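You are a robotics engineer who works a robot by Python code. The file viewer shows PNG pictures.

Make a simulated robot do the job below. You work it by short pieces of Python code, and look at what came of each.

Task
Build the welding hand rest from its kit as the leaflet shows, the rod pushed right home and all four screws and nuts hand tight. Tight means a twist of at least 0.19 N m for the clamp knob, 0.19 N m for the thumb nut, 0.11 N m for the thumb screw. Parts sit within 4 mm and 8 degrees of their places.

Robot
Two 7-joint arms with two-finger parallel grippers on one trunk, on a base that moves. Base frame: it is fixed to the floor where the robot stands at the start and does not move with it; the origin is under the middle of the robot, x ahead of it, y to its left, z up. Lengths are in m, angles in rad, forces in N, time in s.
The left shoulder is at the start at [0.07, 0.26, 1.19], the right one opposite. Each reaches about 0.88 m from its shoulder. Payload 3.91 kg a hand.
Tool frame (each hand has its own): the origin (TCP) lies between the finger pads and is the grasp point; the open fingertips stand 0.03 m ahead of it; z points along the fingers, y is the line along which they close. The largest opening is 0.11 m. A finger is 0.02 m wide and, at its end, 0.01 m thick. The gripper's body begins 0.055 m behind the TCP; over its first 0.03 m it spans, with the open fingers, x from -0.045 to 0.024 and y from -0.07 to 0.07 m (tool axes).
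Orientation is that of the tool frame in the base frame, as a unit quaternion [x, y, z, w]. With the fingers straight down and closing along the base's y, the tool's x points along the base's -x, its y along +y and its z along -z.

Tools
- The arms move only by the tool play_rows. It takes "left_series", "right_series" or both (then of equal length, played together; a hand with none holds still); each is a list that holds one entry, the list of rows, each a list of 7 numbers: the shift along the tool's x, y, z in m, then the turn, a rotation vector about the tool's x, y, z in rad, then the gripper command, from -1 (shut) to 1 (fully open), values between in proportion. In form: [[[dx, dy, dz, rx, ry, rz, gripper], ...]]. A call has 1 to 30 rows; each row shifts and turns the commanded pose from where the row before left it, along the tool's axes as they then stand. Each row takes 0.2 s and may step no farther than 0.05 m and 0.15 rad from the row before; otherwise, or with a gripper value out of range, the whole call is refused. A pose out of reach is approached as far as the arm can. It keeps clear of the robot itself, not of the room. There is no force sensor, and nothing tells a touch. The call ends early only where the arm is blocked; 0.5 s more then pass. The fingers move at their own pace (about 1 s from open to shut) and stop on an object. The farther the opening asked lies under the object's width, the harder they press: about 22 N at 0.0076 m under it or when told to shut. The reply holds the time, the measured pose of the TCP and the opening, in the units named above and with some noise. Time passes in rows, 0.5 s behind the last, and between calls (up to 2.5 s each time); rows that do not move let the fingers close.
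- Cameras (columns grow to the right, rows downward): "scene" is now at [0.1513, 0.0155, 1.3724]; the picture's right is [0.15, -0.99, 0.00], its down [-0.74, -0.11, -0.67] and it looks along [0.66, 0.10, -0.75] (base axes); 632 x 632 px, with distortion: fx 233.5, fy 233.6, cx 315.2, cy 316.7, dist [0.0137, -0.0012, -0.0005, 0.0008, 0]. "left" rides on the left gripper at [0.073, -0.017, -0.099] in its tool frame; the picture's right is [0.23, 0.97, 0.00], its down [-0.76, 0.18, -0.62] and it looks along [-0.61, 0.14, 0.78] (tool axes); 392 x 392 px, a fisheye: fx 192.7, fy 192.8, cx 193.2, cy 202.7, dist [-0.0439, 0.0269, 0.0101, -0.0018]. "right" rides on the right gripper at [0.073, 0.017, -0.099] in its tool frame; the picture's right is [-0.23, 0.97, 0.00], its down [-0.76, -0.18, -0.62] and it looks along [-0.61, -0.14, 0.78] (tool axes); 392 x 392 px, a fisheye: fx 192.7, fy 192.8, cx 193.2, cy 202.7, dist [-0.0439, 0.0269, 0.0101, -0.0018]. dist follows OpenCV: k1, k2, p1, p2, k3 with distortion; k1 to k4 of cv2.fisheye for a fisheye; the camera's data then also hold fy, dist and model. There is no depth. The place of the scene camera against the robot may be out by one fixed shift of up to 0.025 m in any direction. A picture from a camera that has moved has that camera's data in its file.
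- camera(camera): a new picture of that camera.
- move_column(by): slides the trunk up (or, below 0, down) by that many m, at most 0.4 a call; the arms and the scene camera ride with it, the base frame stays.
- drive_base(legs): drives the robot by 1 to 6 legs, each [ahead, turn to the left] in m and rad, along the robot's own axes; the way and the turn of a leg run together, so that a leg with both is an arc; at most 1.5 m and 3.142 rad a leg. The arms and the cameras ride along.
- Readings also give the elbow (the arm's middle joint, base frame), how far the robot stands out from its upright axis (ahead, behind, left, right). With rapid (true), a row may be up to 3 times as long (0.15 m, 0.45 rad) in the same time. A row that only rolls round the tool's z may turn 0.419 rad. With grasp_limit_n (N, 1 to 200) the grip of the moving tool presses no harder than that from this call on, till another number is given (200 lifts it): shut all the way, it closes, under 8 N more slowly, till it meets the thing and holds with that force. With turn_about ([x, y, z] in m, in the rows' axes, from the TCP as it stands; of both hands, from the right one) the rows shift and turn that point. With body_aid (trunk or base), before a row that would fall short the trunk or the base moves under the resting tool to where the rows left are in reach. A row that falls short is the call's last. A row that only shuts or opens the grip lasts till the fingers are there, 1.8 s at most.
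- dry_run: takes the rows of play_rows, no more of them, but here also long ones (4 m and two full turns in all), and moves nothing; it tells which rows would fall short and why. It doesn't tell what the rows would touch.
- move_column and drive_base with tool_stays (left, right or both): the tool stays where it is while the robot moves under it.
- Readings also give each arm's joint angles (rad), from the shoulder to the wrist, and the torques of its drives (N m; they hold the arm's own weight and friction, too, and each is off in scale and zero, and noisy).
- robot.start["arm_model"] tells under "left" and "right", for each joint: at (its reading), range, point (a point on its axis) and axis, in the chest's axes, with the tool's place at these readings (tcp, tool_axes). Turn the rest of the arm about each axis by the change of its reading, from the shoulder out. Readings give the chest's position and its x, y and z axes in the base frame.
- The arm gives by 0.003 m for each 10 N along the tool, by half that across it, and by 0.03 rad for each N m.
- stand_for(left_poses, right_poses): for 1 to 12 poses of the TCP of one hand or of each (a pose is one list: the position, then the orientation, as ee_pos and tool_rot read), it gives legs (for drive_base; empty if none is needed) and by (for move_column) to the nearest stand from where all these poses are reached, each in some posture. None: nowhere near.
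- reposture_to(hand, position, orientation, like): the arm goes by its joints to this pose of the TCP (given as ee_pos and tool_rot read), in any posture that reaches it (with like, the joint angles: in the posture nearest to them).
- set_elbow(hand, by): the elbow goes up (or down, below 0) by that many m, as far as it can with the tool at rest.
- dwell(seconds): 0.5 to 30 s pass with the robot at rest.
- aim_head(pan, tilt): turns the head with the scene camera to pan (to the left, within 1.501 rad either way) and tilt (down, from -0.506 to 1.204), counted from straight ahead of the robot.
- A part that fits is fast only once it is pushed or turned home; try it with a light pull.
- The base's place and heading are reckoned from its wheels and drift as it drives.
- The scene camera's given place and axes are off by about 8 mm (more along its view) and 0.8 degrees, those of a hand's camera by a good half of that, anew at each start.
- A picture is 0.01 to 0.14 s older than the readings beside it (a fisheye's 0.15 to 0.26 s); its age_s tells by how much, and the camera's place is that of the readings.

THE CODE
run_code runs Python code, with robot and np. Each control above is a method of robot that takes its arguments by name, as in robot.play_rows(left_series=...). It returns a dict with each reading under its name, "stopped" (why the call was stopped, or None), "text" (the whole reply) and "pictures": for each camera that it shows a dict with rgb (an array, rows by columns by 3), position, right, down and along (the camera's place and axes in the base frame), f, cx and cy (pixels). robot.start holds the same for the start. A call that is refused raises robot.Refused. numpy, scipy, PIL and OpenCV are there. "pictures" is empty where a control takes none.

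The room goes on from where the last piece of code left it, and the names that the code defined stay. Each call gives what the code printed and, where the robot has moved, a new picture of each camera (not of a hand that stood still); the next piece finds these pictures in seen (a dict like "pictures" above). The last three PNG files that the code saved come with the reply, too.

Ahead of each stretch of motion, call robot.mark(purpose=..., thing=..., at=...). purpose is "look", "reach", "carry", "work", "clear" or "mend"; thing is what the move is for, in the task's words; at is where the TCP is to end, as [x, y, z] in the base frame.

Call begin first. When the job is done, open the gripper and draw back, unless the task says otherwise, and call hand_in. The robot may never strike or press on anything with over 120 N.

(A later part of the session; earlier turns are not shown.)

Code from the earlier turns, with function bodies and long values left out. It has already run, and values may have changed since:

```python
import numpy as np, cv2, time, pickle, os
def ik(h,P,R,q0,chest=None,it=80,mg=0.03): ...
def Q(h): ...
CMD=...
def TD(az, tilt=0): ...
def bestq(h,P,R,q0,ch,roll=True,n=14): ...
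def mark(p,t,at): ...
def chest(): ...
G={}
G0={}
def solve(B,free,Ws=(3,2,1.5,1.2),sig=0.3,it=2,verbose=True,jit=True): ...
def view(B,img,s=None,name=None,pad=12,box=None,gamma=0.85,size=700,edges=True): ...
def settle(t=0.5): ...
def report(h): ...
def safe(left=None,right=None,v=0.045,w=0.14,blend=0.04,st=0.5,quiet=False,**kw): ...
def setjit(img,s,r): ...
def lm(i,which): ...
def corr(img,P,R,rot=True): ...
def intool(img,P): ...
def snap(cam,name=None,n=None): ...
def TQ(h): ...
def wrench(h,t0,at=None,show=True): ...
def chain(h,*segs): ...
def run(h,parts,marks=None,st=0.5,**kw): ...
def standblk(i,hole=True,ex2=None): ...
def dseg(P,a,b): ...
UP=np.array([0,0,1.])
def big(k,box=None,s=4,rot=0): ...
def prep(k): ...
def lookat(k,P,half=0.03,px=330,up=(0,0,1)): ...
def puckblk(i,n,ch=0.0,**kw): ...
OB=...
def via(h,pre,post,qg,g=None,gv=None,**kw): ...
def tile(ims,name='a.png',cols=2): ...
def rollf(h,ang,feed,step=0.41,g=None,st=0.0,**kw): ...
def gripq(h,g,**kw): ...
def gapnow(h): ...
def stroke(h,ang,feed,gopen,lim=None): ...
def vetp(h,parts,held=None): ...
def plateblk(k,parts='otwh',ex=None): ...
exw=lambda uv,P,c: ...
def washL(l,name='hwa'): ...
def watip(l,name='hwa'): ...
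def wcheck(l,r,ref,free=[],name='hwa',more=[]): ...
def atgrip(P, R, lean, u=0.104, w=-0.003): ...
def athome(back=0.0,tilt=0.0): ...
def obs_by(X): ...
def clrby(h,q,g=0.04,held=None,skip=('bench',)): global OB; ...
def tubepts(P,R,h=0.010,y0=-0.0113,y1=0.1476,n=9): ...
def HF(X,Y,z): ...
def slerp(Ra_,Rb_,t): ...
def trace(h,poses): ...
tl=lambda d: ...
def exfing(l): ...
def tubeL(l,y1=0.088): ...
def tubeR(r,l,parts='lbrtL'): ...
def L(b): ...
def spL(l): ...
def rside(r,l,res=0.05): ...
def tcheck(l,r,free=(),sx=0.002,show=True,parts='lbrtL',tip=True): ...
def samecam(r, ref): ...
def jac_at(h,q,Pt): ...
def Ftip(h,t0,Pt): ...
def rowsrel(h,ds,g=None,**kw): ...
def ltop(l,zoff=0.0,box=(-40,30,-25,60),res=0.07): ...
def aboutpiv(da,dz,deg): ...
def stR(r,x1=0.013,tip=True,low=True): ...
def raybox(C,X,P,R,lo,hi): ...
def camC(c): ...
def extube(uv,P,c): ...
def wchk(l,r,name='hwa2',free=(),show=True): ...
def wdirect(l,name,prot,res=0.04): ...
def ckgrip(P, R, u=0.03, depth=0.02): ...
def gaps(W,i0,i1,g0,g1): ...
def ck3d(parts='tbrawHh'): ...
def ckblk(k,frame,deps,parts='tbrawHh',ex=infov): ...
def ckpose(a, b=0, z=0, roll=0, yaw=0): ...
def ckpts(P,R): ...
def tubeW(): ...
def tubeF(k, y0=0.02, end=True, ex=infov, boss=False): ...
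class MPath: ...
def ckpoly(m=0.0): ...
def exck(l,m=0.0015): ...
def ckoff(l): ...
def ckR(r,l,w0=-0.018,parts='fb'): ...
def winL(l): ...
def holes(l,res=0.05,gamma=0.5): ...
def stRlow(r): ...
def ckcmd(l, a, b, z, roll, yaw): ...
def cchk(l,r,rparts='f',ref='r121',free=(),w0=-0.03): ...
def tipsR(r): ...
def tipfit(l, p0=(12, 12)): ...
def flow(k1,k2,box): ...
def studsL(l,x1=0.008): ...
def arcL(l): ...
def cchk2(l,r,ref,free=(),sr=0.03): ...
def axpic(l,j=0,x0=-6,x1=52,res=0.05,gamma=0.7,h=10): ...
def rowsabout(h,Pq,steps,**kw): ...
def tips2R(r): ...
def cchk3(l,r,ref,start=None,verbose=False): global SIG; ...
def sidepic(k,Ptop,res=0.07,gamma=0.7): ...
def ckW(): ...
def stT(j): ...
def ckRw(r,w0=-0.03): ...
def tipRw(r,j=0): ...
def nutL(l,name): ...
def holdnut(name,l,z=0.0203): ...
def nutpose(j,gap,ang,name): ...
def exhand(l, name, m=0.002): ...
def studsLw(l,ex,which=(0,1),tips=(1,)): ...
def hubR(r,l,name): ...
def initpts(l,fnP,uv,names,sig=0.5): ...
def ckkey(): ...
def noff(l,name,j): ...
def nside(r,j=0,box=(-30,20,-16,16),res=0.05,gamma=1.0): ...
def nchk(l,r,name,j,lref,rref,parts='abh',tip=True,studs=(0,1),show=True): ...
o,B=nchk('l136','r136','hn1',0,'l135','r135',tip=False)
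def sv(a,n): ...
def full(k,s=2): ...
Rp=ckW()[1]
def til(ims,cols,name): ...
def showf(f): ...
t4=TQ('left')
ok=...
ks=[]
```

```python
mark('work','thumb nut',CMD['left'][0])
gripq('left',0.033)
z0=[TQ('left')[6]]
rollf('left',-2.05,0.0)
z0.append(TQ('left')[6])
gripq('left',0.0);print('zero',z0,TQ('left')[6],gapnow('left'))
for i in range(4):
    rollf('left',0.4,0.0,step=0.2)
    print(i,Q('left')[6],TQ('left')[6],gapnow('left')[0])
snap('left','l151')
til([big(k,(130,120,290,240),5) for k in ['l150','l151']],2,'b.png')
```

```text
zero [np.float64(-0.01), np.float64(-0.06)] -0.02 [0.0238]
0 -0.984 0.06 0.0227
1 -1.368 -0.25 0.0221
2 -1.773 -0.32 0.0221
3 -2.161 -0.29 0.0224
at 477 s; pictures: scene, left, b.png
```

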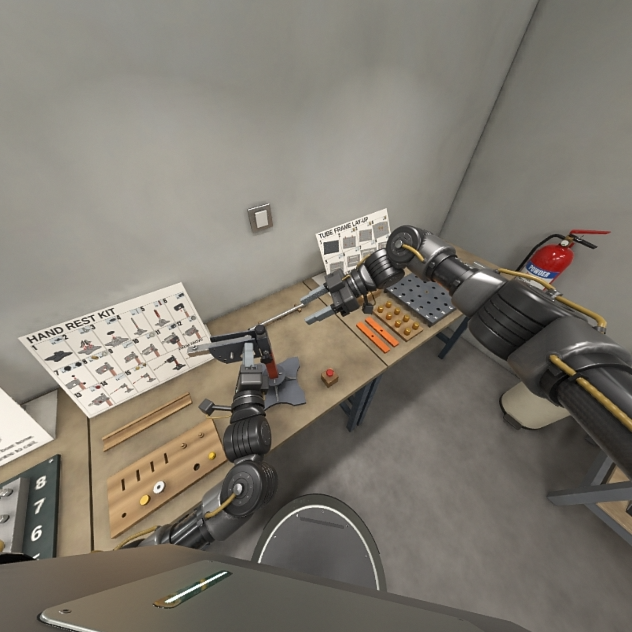

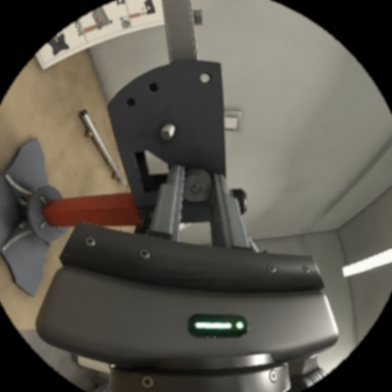

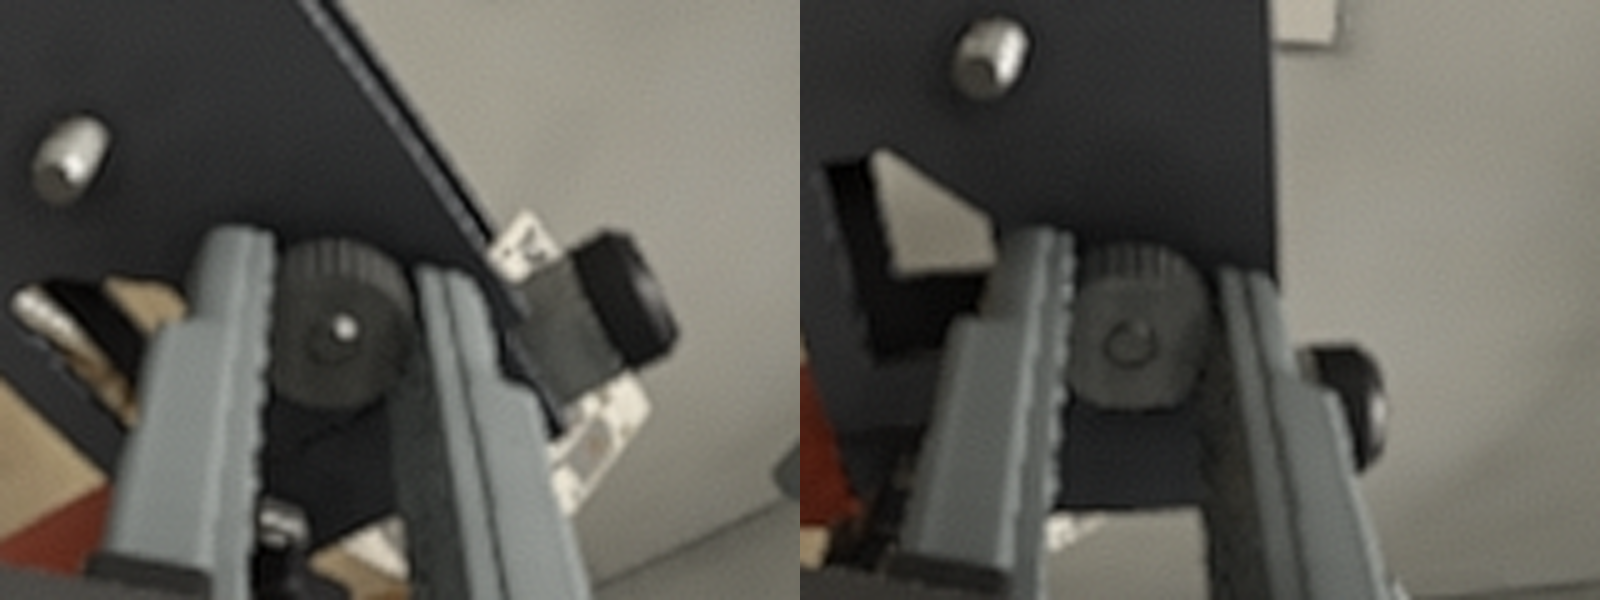

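```python
import linecache
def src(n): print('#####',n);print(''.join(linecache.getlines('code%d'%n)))
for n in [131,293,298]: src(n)
```

```text
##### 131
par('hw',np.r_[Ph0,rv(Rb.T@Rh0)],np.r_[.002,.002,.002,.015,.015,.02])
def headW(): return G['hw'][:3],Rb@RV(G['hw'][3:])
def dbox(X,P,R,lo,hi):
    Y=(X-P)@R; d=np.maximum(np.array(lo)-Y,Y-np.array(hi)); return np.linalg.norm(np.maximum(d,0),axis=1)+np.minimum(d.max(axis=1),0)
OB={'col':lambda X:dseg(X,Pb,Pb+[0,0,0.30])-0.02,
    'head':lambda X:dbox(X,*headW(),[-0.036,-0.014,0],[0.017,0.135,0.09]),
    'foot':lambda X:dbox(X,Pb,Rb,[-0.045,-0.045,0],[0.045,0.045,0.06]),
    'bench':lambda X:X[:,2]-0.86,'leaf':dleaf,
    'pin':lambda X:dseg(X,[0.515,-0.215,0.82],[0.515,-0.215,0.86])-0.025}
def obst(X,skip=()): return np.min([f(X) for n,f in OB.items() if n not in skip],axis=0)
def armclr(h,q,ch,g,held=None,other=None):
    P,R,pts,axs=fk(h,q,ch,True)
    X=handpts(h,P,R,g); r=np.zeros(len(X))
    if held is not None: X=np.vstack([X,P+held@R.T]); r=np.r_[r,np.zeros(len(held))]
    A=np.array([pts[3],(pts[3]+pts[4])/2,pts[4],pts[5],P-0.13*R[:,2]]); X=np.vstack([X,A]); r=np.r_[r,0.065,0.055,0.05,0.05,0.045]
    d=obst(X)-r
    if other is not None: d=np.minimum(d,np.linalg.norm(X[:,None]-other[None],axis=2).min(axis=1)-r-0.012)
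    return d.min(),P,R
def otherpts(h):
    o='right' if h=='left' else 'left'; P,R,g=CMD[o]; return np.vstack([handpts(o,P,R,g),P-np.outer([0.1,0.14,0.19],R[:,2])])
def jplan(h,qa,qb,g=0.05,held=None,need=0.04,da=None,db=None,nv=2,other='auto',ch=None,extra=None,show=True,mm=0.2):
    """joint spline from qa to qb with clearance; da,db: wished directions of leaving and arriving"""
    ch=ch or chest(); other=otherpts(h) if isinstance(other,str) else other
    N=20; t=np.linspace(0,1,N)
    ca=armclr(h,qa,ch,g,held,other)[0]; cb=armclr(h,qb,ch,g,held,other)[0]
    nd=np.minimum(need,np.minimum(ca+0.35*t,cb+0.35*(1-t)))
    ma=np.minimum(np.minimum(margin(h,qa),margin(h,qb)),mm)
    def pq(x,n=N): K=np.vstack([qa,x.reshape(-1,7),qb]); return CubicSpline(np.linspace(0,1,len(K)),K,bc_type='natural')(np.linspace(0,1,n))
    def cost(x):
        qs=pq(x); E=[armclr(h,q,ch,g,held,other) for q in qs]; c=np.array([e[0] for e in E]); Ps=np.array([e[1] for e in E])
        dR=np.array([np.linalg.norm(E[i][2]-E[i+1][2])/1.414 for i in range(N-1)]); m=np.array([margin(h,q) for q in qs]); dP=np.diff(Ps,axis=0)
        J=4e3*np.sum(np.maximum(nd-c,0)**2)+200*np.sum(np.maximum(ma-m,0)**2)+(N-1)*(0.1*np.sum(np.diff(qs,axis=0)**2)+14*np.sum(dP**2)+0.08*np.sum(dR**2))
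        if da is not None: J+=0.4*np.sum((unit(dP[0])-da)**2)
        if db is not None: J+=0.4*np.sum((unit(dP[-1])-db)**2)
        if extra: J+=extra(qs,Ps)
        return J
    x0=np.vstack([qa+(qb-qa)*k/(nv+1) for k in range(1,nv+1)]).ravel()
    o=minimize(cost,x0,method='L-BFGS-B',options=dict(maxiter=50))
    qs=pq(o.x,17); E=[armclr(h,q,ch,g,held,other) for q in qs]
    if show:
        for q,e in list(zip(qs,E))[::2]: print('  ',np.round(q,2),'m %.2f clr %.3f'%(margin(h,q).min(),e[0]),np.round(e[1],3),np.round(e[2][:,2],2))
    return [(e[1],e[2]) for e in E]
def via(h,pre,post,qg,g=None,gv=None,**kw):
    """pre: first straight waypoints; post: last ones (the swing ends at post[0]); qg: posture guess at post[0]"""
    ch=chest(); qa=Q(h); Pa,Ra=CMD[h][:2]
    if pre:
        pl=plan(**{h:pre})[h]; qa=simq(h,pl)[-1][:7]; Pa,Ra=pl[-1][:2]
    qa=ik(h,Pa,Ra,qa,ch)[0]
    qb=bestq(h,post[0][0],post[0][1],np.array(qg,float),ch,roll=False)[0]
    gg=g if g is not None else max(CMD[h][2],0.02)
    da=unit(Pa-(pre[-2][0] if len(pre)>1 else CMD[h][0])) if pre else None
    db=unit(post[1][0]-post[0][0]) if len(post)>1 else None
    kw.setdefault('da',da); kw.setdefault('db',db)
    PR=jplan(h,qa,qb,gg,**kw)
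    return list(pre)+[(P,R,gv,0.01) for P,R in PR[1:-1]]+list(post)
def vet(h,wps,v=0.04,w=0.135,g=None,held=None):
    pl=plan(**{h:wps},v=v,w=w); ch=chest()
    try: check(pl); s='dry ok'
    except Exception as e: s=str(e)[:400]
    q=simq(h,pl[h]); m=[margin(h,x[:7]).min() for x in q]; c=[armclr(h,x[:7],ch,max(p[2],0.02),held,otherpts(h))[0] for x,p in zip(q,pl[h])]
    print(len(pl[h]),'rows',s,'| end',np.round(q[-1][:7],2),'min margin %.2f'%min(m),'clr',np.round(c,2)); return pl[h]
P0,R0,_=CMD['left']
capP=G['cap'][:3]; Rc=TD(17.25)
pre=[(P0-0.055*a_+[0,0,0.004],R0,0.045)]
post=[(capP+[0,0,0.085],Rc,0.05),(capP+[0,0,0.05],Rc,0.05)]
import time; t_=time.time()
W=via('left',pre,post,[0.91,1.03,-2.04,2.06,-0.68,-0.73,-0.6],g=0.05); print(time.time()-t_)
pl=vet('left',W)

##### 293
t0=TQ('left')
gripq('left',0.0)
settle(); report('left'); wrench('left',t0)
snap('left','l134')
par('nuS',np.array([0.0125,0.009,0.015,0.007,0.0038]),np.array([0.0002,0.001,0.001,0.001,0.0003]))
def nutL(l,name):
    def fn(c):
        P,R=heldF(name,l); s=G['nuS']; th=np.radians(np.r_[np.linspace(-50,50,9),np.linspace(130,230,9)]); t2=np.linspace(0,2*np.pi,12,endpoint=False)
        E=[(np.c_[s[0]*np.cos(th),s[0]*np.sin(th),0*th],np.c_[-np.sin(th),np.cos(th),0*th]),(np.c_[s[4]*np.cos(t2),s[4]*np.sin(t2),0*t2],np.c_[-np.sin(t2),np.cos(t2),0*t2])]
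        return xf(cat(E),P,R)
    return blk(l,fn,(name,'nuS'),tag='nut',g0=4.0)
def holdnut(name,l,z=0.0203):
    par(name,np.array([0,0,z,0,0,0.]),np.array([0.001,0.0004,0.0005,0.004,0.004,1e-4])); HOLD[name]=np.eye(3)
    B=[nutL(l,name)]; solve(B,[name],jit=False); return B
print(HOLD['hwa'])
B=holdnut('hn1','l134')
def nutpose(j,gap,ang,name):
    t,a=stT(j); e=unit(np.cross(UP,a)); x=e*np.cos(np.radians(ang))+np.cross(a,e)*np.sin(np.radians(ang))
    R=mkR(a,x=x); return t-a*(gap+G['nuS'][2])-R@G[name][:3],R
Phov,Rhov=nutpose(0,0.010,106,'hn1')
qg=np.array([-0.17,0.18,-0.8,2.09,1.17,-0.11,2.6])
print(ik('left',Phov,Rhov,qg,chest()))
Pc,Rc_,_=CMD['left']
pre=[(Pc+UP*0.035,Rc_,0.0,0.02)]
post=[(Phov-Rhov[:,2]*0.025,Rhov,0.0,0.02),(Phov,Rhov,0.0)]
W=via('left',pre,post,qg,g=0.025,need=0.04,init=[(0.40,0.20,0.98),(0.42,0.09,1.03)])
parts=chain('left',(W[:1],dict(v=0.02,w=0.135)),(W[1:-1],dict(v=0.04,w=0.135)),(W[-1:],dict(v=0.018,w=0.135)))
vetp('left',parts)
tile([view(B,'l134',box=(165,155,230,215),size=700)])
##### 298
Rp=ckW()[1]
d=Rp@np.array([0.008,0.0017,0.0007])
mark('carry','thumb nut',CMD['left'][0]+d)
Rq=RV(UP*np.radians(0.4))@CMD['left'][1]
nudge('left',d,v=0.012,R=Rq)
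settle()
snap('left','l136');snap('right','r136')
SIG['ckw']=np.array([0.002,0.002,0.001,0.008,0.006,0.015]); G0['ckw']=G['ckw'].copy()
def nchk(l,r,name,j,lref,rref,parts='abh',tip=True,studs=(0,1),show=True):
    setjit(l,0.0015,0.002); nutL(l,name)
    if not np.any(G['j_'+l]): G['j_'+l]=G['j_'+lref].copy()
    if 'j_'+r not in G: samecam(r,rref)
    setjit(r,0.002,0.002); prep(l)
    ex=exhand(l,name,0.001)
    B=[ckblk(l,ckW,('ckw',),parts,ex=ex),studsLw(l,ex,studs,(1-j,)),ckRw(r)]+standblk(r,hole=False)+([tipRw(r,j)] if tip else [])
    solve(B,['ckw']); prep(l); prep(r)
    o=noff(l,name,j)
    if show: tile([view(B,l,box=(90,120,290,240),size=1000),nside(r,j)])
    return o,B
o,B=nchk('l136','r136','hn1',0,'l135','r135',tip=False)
at 477 s; pictures: none, as the robot has not moved
```

```python
print(G['nutA'],G['nutB'],G['tscr'],G['tscrS'],G['plug'],G['plugS'],G['nutR'])
Rn=TD(-65); Pn=G['nutA']+UP*0.0200; hov=Pn+UP*0.03
q,m=bestq('left',Pn,Rn,np.array([0.4,1.05,-1.1,2.1,-1.1,-0.8,-1.6]),chest()); print(q,m)
OB['nut0']=lambda X: dseg(X,stT(0)[0],stT(0)[0]+0.012*stT(0)[1])-0.0125
Pc,Rc_,_=CMD['left']
pre=[(Pc-Rp[:,0]*0.04,Rc_,0.036,0.02)]
post=[(Pn+UP*0.07,Rn,0.038,0.03),(hov,Rn,0.038)]
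W=via('left',pre,post,q,g=0.04,need=0.04,init=[(0.43,0.12,1.03),(0.40,0.23,0.97)])
W=gaps(W,1,12,0.036,0.038)
CMDs=CMD['left']; CMD['left']=(Pc,Rc_,0.036)
parts=chain('left',(W[:1],dict(v=0.03,w=0.135)),(W[1:],dict(v=0.04,w=0.135)))
vetp('left',parts)
CMD['left']=CMDs
```

```text
[0.352  0.3079 0.8551] [0.3607 0.2626 0.8548] [0.3366 0.3414 0.8501] [0.0098 0.008 ] [0.3855 0.1798 0.853 ] [0.0083 0.0128] [0.0125]
[-0.4146  1.0783 -0.3744  2.0371 -0.9818 -0.758  -2.0389] 0.476214206941151
   [-0.21  0.18 -0.85  2.12  1.21 -0.07 -2.22] m 0.25 clr 0.025 [0.469 0.017 1.087] [ 0.99 -0.11 -0.  ]
   [-0.28  0.41 -0.96  2.2   1.15 -0.07 -2.22] m 0.32 clr 0.052 [0.438 0.037 1.074] [ 0.95 -0.32 -0.02]
   [-0.37  0.66 -0.99  2.26  1.03 -0.09 -2.19] m 0.25 clr 0.089 [0.409 0.071 1.056] [ 0.85 -0.51 -0.11]
   [-0.52  0.94 -0.88  2.3   0.81 -0.13 -2.1 ] m 0.21 clr 0.115 [0.39  0.12  1.037] [ 0.7  -0.66 -0.28]
   [-0.69  1.22 -0.64  2.31  0.49 -0.21 -1.96] m 0.20 clr 0.120 [0.382 0.168 1.018] [ 0.46 -0.71 -0.53]
   [-0.81  1.43 -0.38  2.31  0.09 -0.31 -1.82] m 0.20 clr 0.099 [0.374 0.21  0.998] [ 0.21 -0.6  -0.77]
   [-0.8   1.47 -0.24  2.3  -0.34 -0.43 -1.74] m 0.22 clr 0.081 [0.368 0.256 0.978] [ 0.07 -0.38 -0.92]
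   [-0.65  1.37 -0.22  2.28 -0.77 -0.57 -1.72] m 0.23 clr 0.068 [0.358 0.296 0.961] [ 0.01 -0.16 -0.99]
   [-0.43  1.19 -0.26  2.27 -1.21 -0.71 -1.73] m 0.25 clr 0.055 [0.352 0.308 0.945] [ 0.  0. -1.]
24 rows dry ok | end [-0.06  1.3  -0.91  2.15 -0.8  -0.72 -1.85] min margin 0.20 clr [0.01 0.03 0.03 0.04 0.06 0.07 0.09 0.11 0.11 0.12 0.12 0.12 0.12 0.11 0.1  0.1  0.09 0.08 0.08 0.07 0.06 0.06 0.03 0.02]
at 477 s; pictures: scene
```

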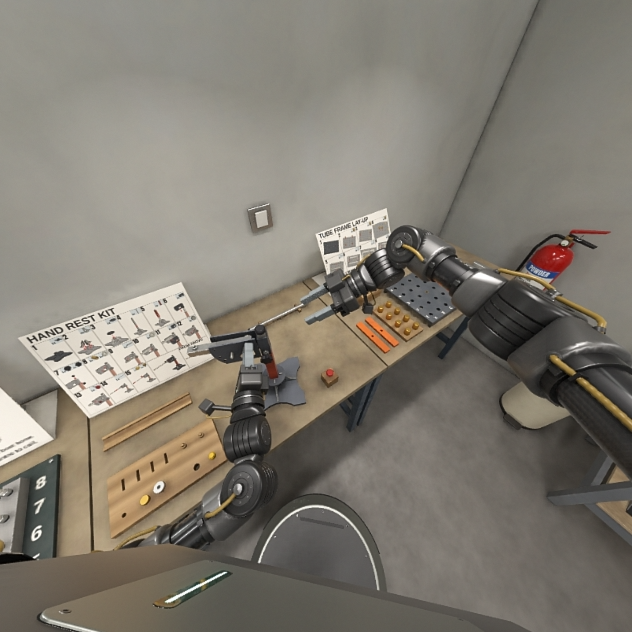

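```python
mark('clear','thumb nut',W[0][0])
gripq('left',0.036)
run('left',parts,{0:('clear','thumb nut',W[0][0]),1:('reach','second thumb nut',hov)})
snap('left','l152');snap('right','r152');snap('scene','s152')
report('left')
setjit('l152',0.002,0.002)
B=L(lm('l152',['nutA']),puckblk('l152','tscr'))
solve(B,[]); print(G['j_l152'])
tile([view(B,'l152',box=(130,110,290,230),size=900),nside('r152',0,box=(-25,30,-30,16),res=0.08)],cols=2)
```

```text
left P [0.3543 0.3074 0.9045] err mm [ 2.3 -0.5 -0.6] (read [ 3.9 -1.6 -0.9] ) rot err deg [-0.05 -0.25 -0.16] gap 0.0373 
   q [-0.05  1.3  -0.91  2.14 -0.81 -0.72 -1.85] tq [ 3.35 12.07  5.86  4.93  0.04  0.08 -0.01]
left P [0.3543 0.3074 0.9045] err mm [ 2.3 -0.5 -0.6] (read [ 3.9 -1.6 -0.9] ) rot err deg [-0.05 -0.25 -0.16] gap 0.0373 
   q [-0.05  1.3  -0.91  2.14 -0.81 -0.72 -1.85] tq [ 3.35 12.07  5.86  4.93  0.04  0.08 -0.01]
Traceback (most recent call last):
  File "code320", line 7, in <module>
    B=L(lm('l152',['nutA']),puckblk('l152','tscr'))
TypeError: L() takes 1 positional argument but 2 were given
at 484 s; pictures: scene, left
```

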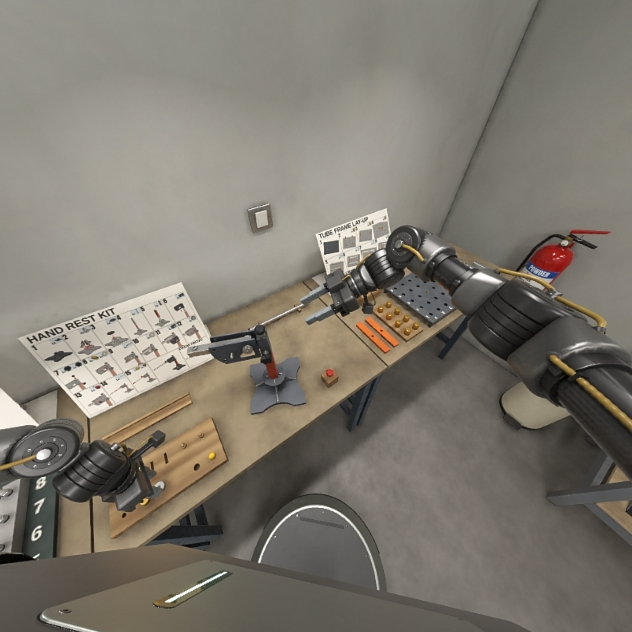

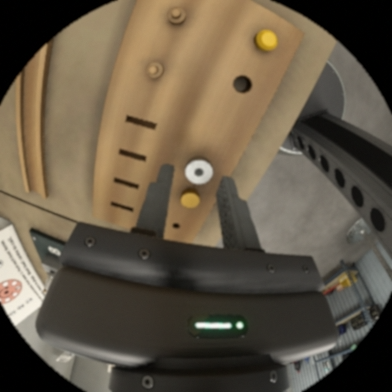

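```python
B=L(lm('l152',['nutA'])+[puckblk('l152','tscr'),puckblk('l152','plug')])
solve(B,[]); prep('l152'); print(G['j_l152'],intool('l152',G['nutA'])*1000)
tile([view(B,'l152',box=(150,140,250,220),size=800),view(B,'l152',box=(245,20,290,65),size=500),nside('r152',0,box=(-25,30,-30,16),res=0.08)],cols=3)
```

```text
l152 nutA 16/16 0.17 |  22/22 0.40 |  19/22 0.39
[-0.0007 -0.0012  0.0005 -0.0004 -0.0001 -0.0019] [-2.7961  3.5919 50.2013]
at 484 s; pictures: a.png
```

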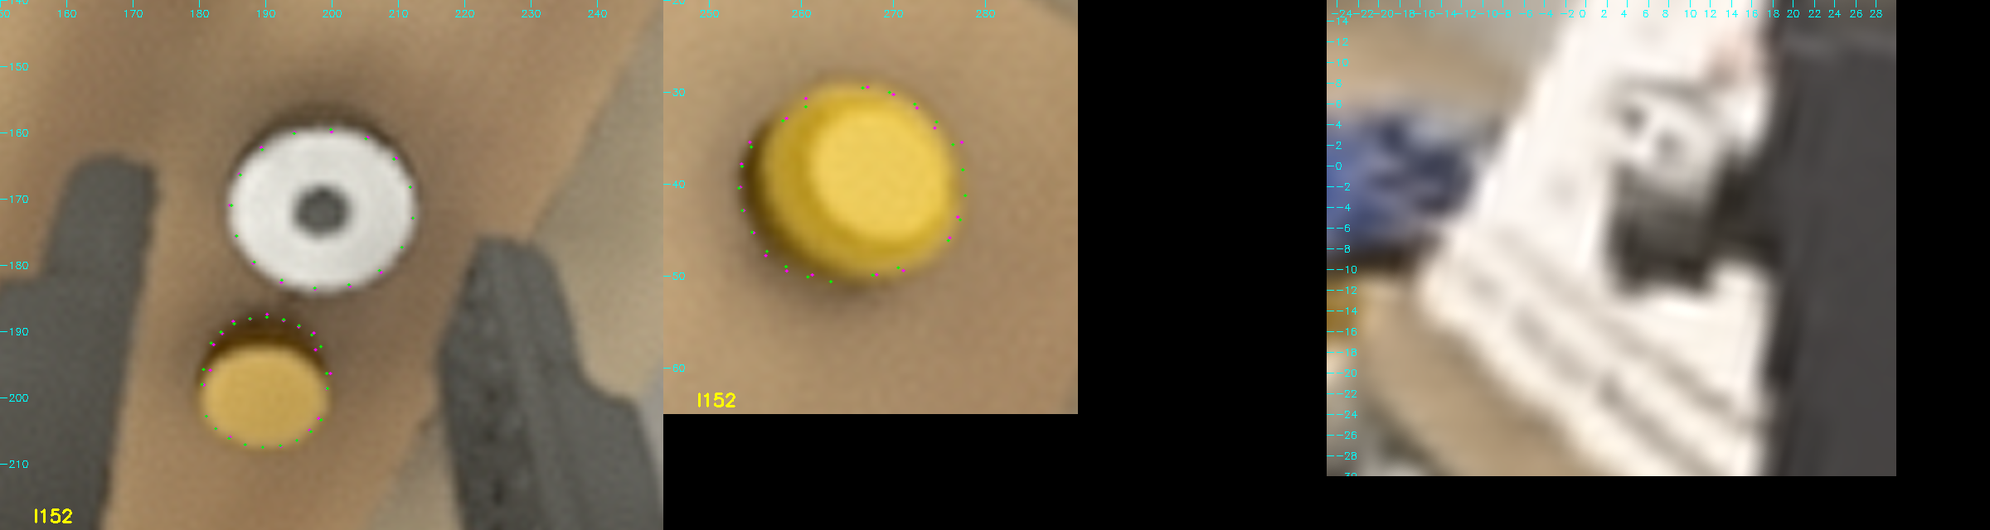

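```python
Pk,Rk=corr('l152',Pn,Rn)
print(Pk-Pn)
mark('reach','second thumb nut',Pk)
safe(left=[(Pk,Rk,0.036)],v=0.02)
snap('left','l153')
setjit('l153',0.002,0.002)
B=L(lm('l153',['nutA'])+[puckblk('l153','tscr')])
solve(B,[]); prep('l153'); print(G['j_l153'],intool('l153',G['nutA'])*1000)
tile([view(B,'l153',box=(150,140,260,240),size=900)])
```

```text
[-0.0042  0.001  -0.0002]
left P [0.3506 0.3071 0.8749] err mm [ 2.8 -1.7 -0. ] (read [ 3.4 -1.9 -0.1] ) rot err deg [-0.19 -0.14  0.15] gap 0.0366 
   q [-0.08  1.24 -0.92  2.05 -0.73 -0.71 -1.94] tq [ 2.98 11.58  5.67  4.92 -0.02  0.09  0.02]
  l153 nutA 16/16 0.27 |  22/22 0.33
[-0.0003 -0.0006 -0.0003  0.0008  0.0003  0.0001] [-0.4693  0.138  19.6086]
at 486 s; pictures: scene, left, a.png
```

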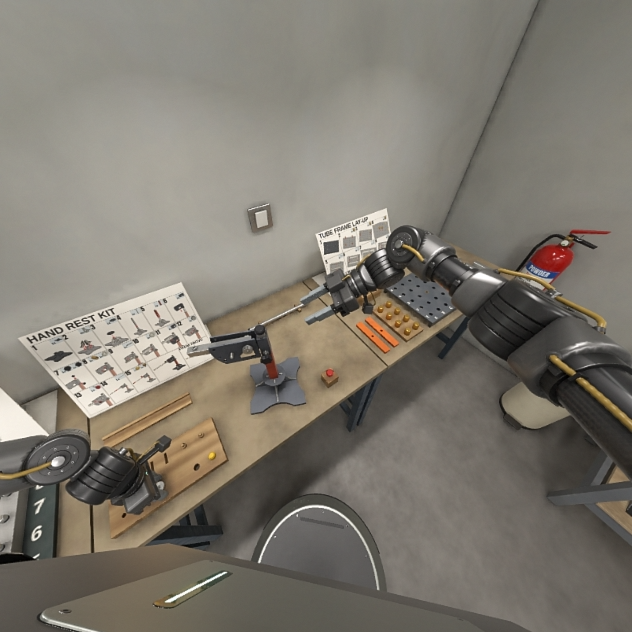

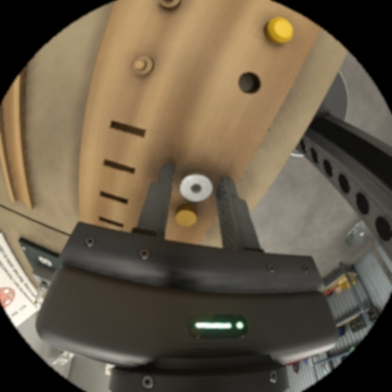

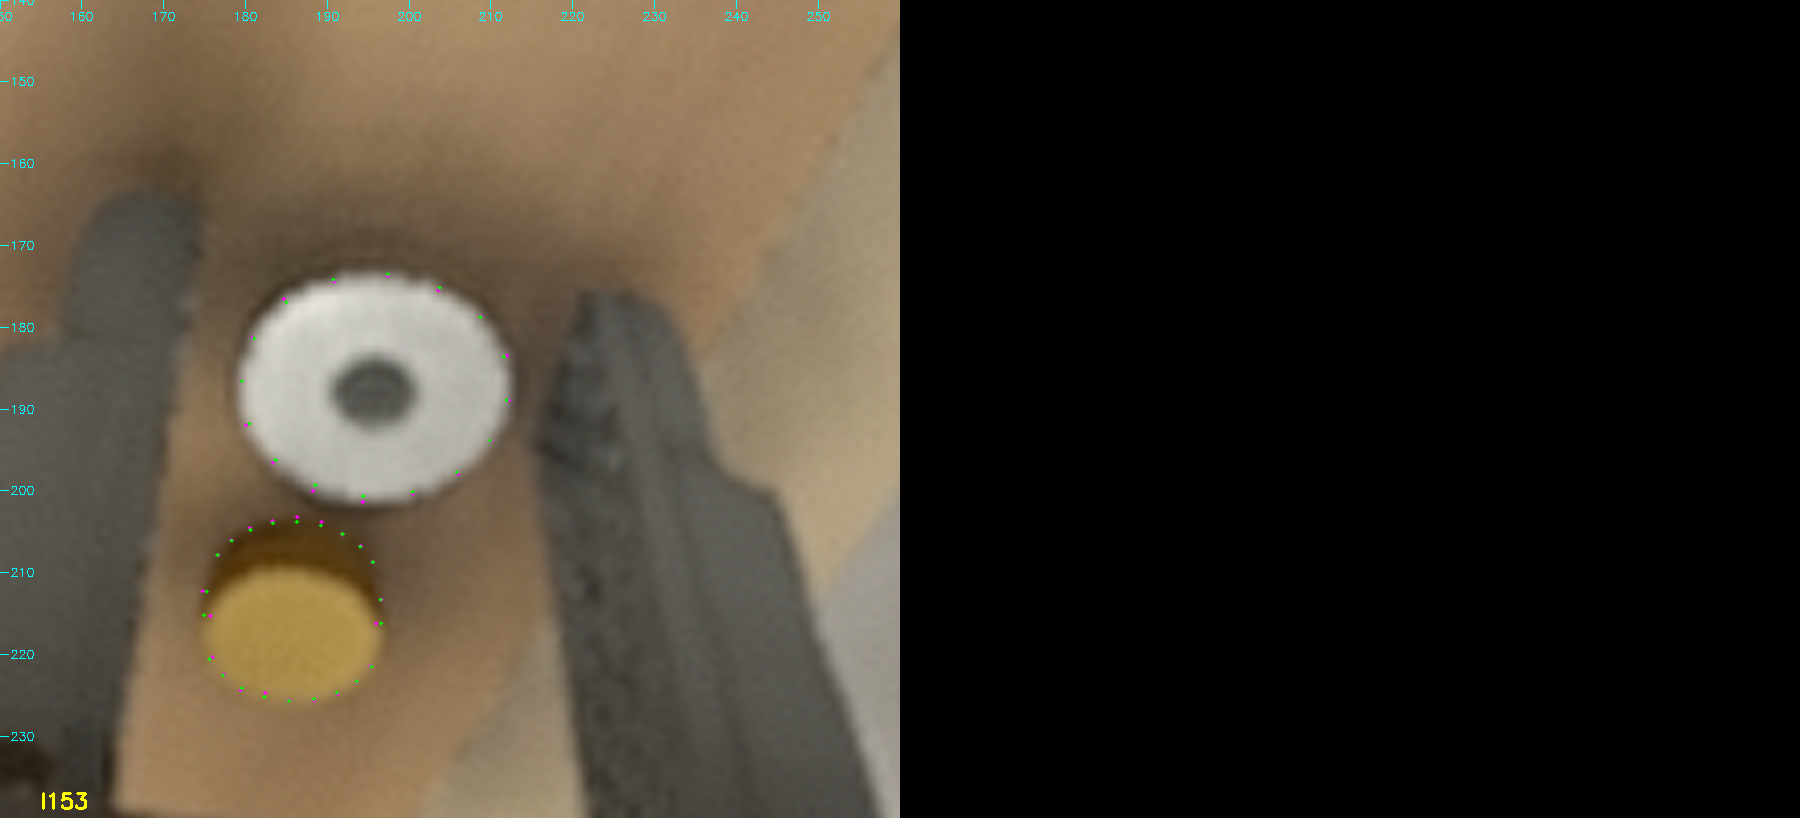

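```python
t0=TQ('left')
gripq('left',0.0)
settle(); report('left'); wrench('left',t0)
snap('left','l154')
B=holdnut('hn2','l154',z=0.0198); print(G['hn2'])
Phov,Rhov=nutpose(1,0.008,283,'hn2')
qg=np.array([-0.17,0.18,-0.8,2.09,1.17,-0.11,-0.5])
print(ik('left',Phov,Rhov,qg,chest()))
Pc,Rc_,_=CMD['left']
pre=[(Pc+UP*0.035,Rc_,0.0,0.02)]
post=[(Phov-Rhov[:,2]*0.025,Rhov,0.0,0.02),(Phov,Rhov,0.0)]
W=via('left',pre,post,qg,g=0.025,need=0.04,init=[(0.39,0.22,0.98),(0.42,0.11,1.03)])
parts=chain('left',(W[:1],dict(v=0.02,w=0.135)),(W[1:-1],dict(v=0.04,w=0.135)),(W[-1:],dict(v=0.018,w=0.135)))
vetp('left',parts)
tile([view(B,'l154',box=(165,155,230,215),size=700)])
```

```text
left P [0.3507 0.3085 0.8737] err mm [ 2.9 -0.4 -1.2] (read [ 3.7 -1.4 -0.7] ) rot err deg [-0.23 -0.2   0.12] gap 0.0234 
   q [-0.08  1.24 -0.92  2.05 -0.73 -0.72 -1.95] tq [ 3.65 11.44  5.74  4.86  0.02  0.11 -0.01]
   push N [ 0.2 -0.2 -0.3] Nm [-0.    0.01 -0.03] dtq [ 0.67 -0.14  0.07 -0.06  0.04  0.02 -0.03]
hn2        [-0.09  0.1  19.39 -0.19 -1.16  0.  ] +- [0.25 0.1  0.39 3.93 3.84 0.1 ]
  l154 nut 30/30 0.23
[-0.0001  0.0001  0.0194 -0.0002 -0.0012  0.    ]
(array([-0.2402,  0.282 , -0.7733,  2.0962,  1.1672, -0.0868, -0.3614]), np.float64(6.630772127547116e-08))
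   [-0.06  1.31 -0.91  2.16 -0.81 -0.72 -1.83] m 0.35 clr 0.020 [0.348 0.309 0.91 ] [-0.  0. -1.]
   [-0.16  1.46 -0.87  2.25 -0.55 -0.53 -1.59] m 0.27 clr 0.057 [0.357 0.292 0.951] [ 0.   -0.18 -0.98]
   [-0.24  1.57 -0.85  2.3  -0.27 -0.36 -1.35] m 0.21 clr 0.092 [0.366 0.255 0.99 ] [ 0.02 -0.4  -0.92]
   [-0.29  1.56 -0.89  2.31  0.04 -0.19 -1.13] m 0.20 clr 0.117 [0.377 0.208 1.016] [ 0.1  -0.63 -0.77]
   [-0.32  1.43 -0.97  2.26  0.38 -0.05 -0.94] m 0.25 clr 0.134 [0.393 0.167 1.029] [ 0.27 -0.8  -0.54]
   [-0.33  1.2  -1.02  2.2   0.68  0.04 -0.77] m 0.31 clr 0.104 [0.41  0.134 1.036] [ 0.5  -0.82 -0.28]
   [-0.33  0.91 -1.    2.15  0.89  0.06 -0.63] m 0.36 clr 0.073 [0.426 0.098 1.048] [ 0.72 -0.69 -0.06]
   [-0.33  0.58 -0.88  2.14  1.01  0.03 -0.51] m 0.38 clr 0.047 [0.448 0.07  1.064] [ 0.9  -0.43  0.05]
   [-0.34  0.22 -0.72  2.13  1.09 -0.02 -0.4 ] m 0.38 clr 0.032 [0.464 0.062 1.07 ] [ 0.99 -0.1   0.  ]
34 rows dry ok | end [-0.25  0.28 -0.76  2.1   1.15 -0.08 -0.36] min margin 0.20 clr [0.   0.02 0.03 0.03 0.05 0.06 0.07 0.09 0.1  0.1  0.11 0.12 0.12 0.13 0.13 0.14 0.13 0.12 0.11 0.1  0.09 0.09 0.08 0.07 0.06 0.05 0.05 0.04 0.04 0.04 0.03
 0.03 0.02 0.01]
at 487 s; pictures: scene, left, a.png
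```

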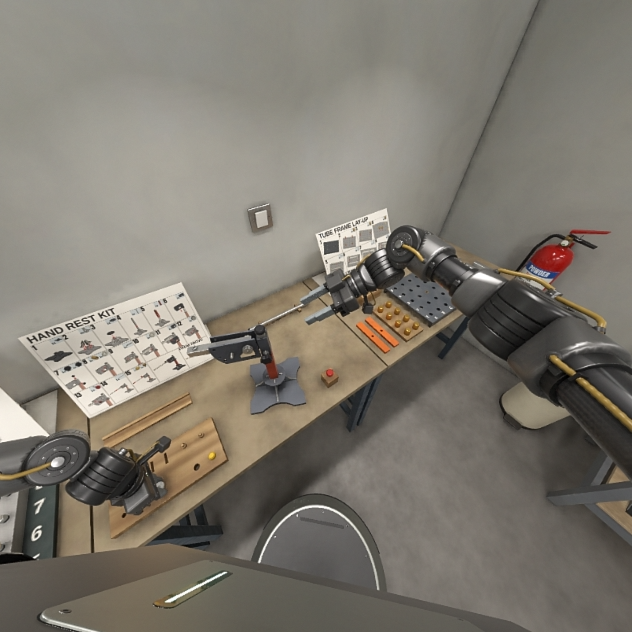

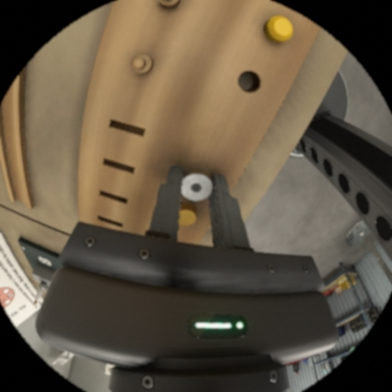

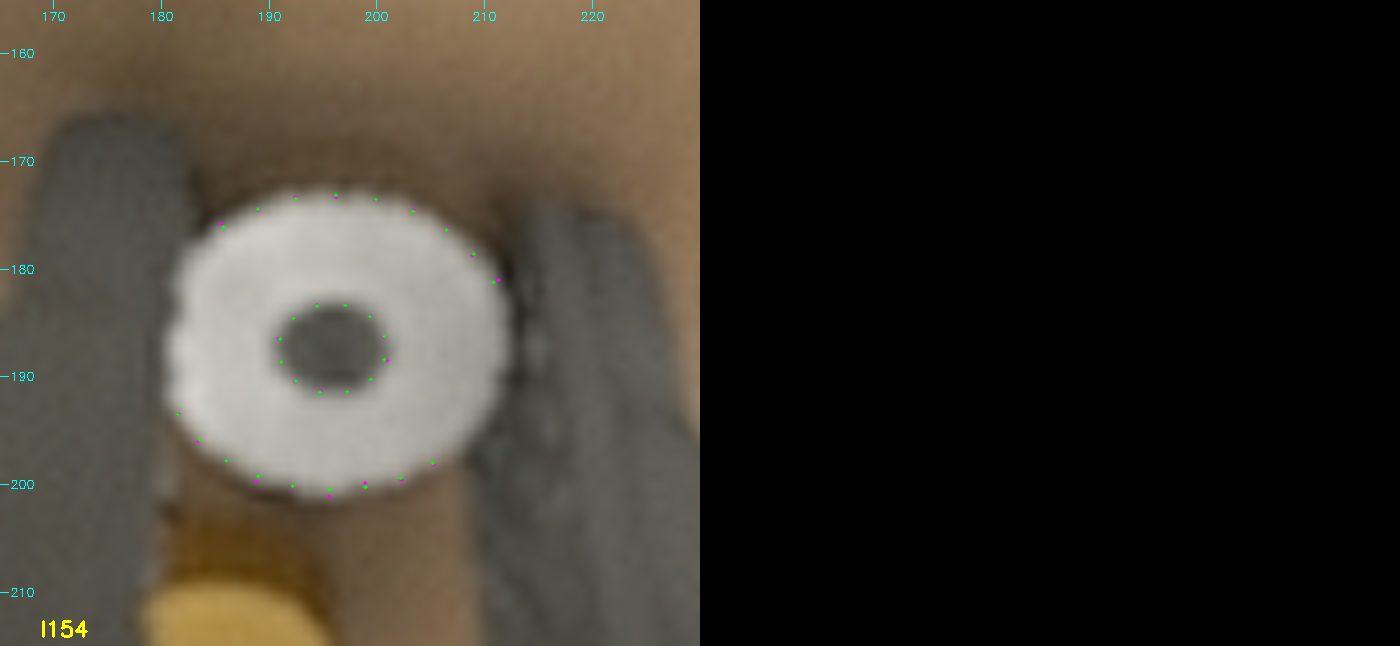

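```python
run('left',parts,{0:('carry','second thumb nut',Phov)})
snap('left','l155');snap('right','r155')
tile([big('l155',(100,90,340,280),4),lookat('r155',stT(1)[0],0.04,800)])
```

```text
left P [0.4911 0.0593 1.0696] err mm [ 1.9 -0.1 -0.8] (read [ 1.3 -0.6  0.6] ) rot err deg [ 0.01 -0.01 -0.08] gap 0.0234 
   q [-0.24  0.29 -0.78  2.1   1.17 -0.09 -0.36] tq [ 2.33  1.5   2.2   8.1  -0.24  0.92 -0.02]
at 495 s; pictures: scene, left, a.png
```

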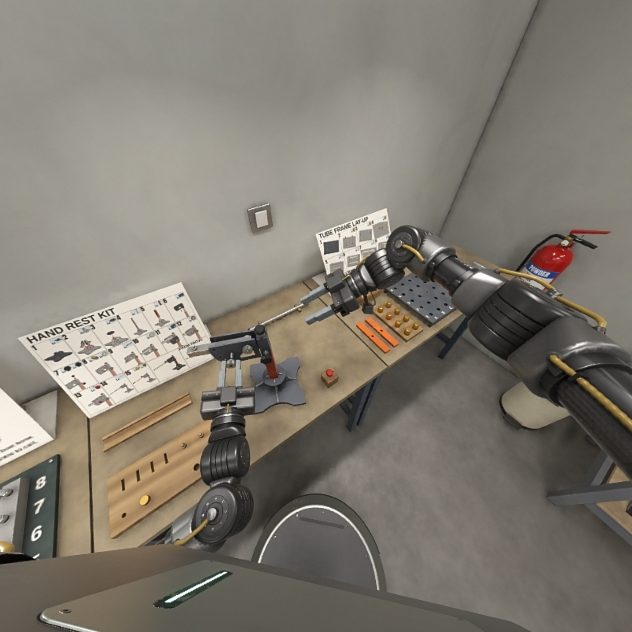

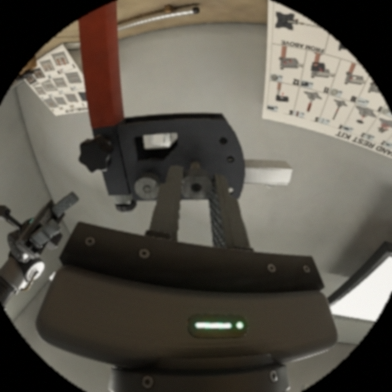

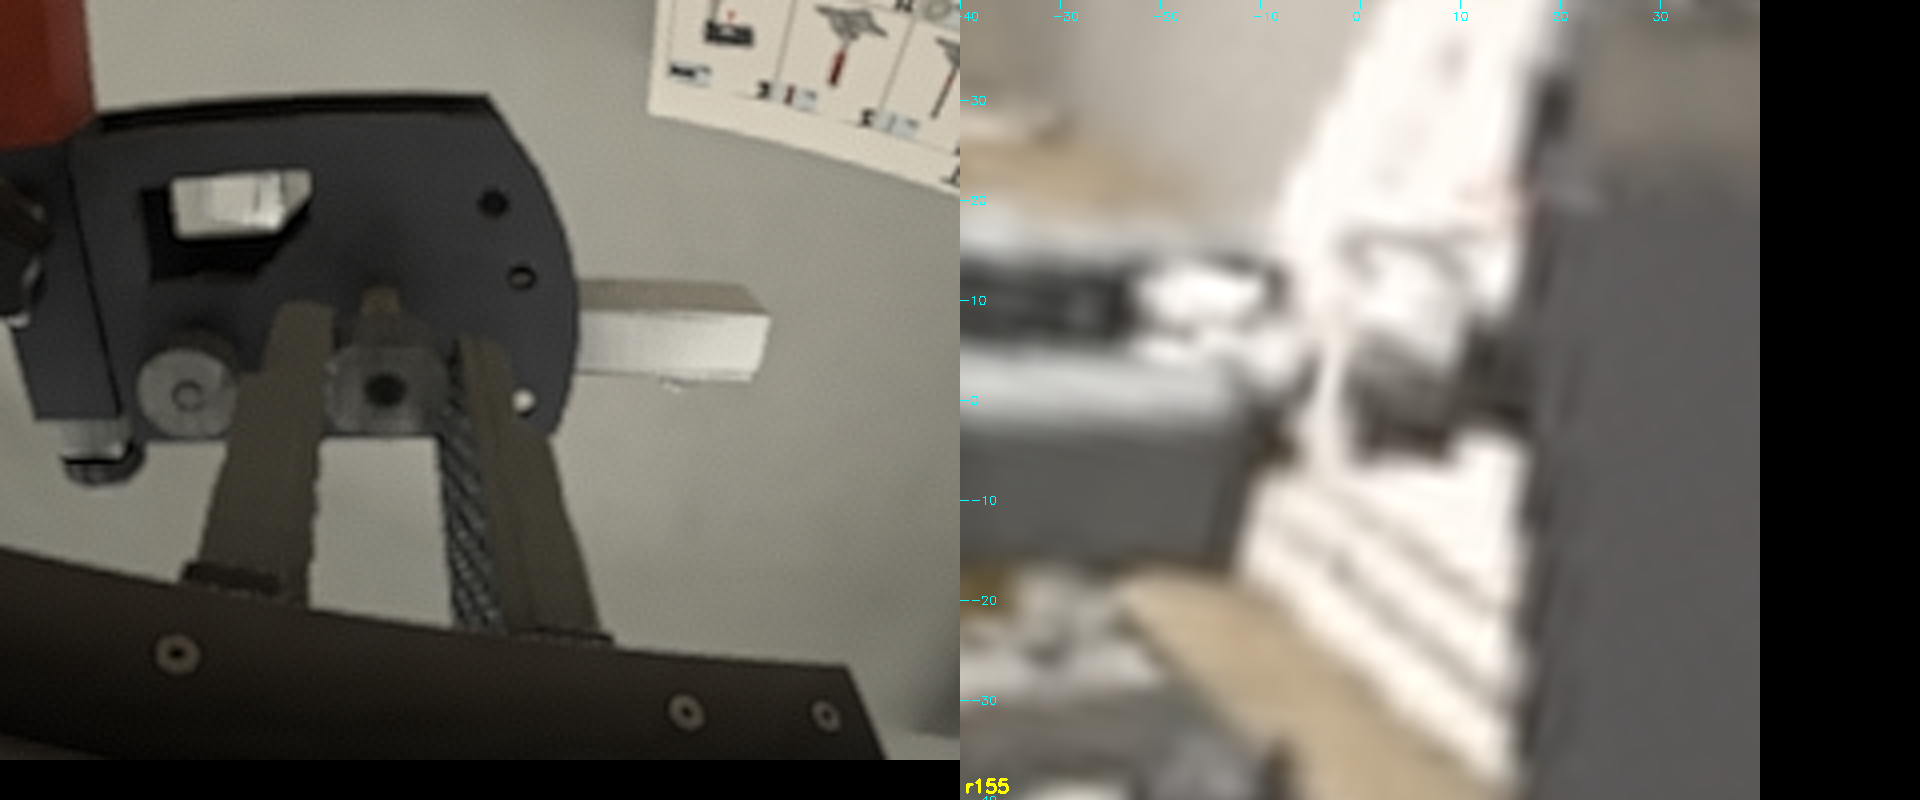

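```python
l,r='l155','r155'
setjit(l,0.0015,0.002); nutL(l,'hn2')
G0['ckw']=G['ckw'].copy(); ckprev=G['ckw'].copy()
def ckkey2():
    P,R=ckW(); Pn=G['cP']; H=G['cH']
    return P+np.array([[0.001,Pn[0],Pn[1]],[0.0005,Pn[2],Pn[3]],[0.0005,Pn[4],Pn[5]],[-0.0153,0,0]])@R.T
initpts(l,ckkey2,np.array([(524,402),(521,277),(493,204),(188,396)])/4+[99.5,89.5],['ckw','j_'+l])
samecam(r,'r136'); setjit(r,0.002,0.002)
ex=exhand(l,'hn2',0.001)
B=[ckblk(l,ckW,('ckw',),'abth',ex=ex),studsLw(l,ex,(1,),()),ckRw(r)]+standblk(r,hole=False)
solve(B,['ckw']); prep(l); prep(r)
o=noff(l,'hn2',1)
tile([view(B+[nutL(l,'hn2')],l,box=(120,100,260,210),size=1100),nside(r,1,res=0.06)])
```

```text
init res px [-1.3  0.4  0.8 -0.3  0.2 -0.3  0.2  0.3]
ckw        [ 542.8     9.08 1086.79   13.03   -5.72    7.99] +- [0.42 1.22 0.84 3.16 4.82 6.87]
  l155 ck 40/62 0.46 | studs 2/16 0.53
  r155 ck 12/12 0.42 | plate 21/56 0.19 | collar 23/28 0.19
hub end from tip (a,b,z) [-6.04  1.24  1.44] tilt b,z [-0.65 -0.01] cheek [ 0.9 -0.  -0.3  2.9 -1.5  9.5] jit [-0.9  0.   0.7 -0.2 -0.  -0.3]
at 495 s; pictures: a.png
```

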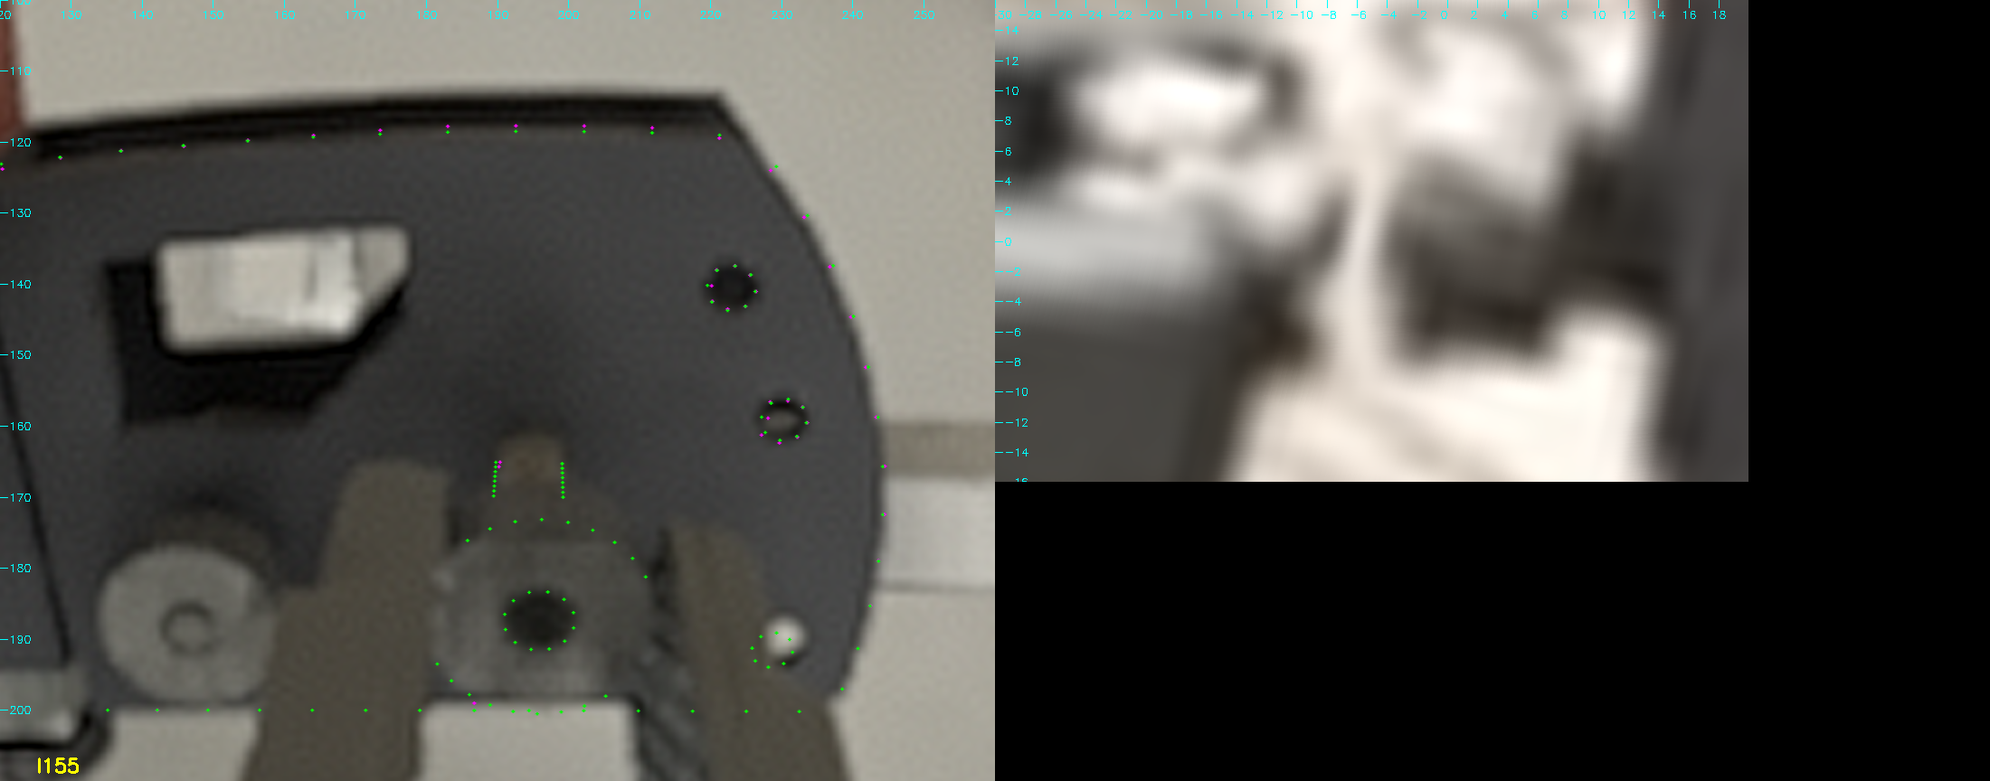

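```python
Rp=ckW()[1]
t0=TQ('left')
mark('carry','second thumb nut',CMD['left'][0]+0.011*Rp[:,0])
rowsrel('left',[(2.0,-0.8,0.2),(4.0,-1.2,0.3),(6.0,-1.2,0.3),(7.7,-1.2,0.3),(9.4,-1.2,0.3),(11,-1.2,0.3)])
wrench('left',t0);report('left')
snap('left','l156');snap('right','r156')
samecam('r156','r155')
til([big('l156',(120,100,260,210),6),nside('r156',1,res=0.06)],2,'a.png')
```

```text
push N [ 5.1 -0.4 -0.7] Nm [ 0.01 -0.01  0.02] dtq [ 1.6   0.36  1.08 -0.43  0.07 -0.13 -0.01]
left P [0.4985 0.0569 1.0697] err mm [-1.5 -0.2 -1. ] (read [ 0.3 -0.1  0. ] ) rot err deg [ 0.03 -0.13 -0.16] gap 0.0234 
   q [-0.21  0.28 -0.76  2.08  1.16 -0.11 -0.35] tq [ 3.93  1.86  3.28  7.67 -0.17  0.79 -0.03]
at 497 s; pictures: scene, left, a.png
```

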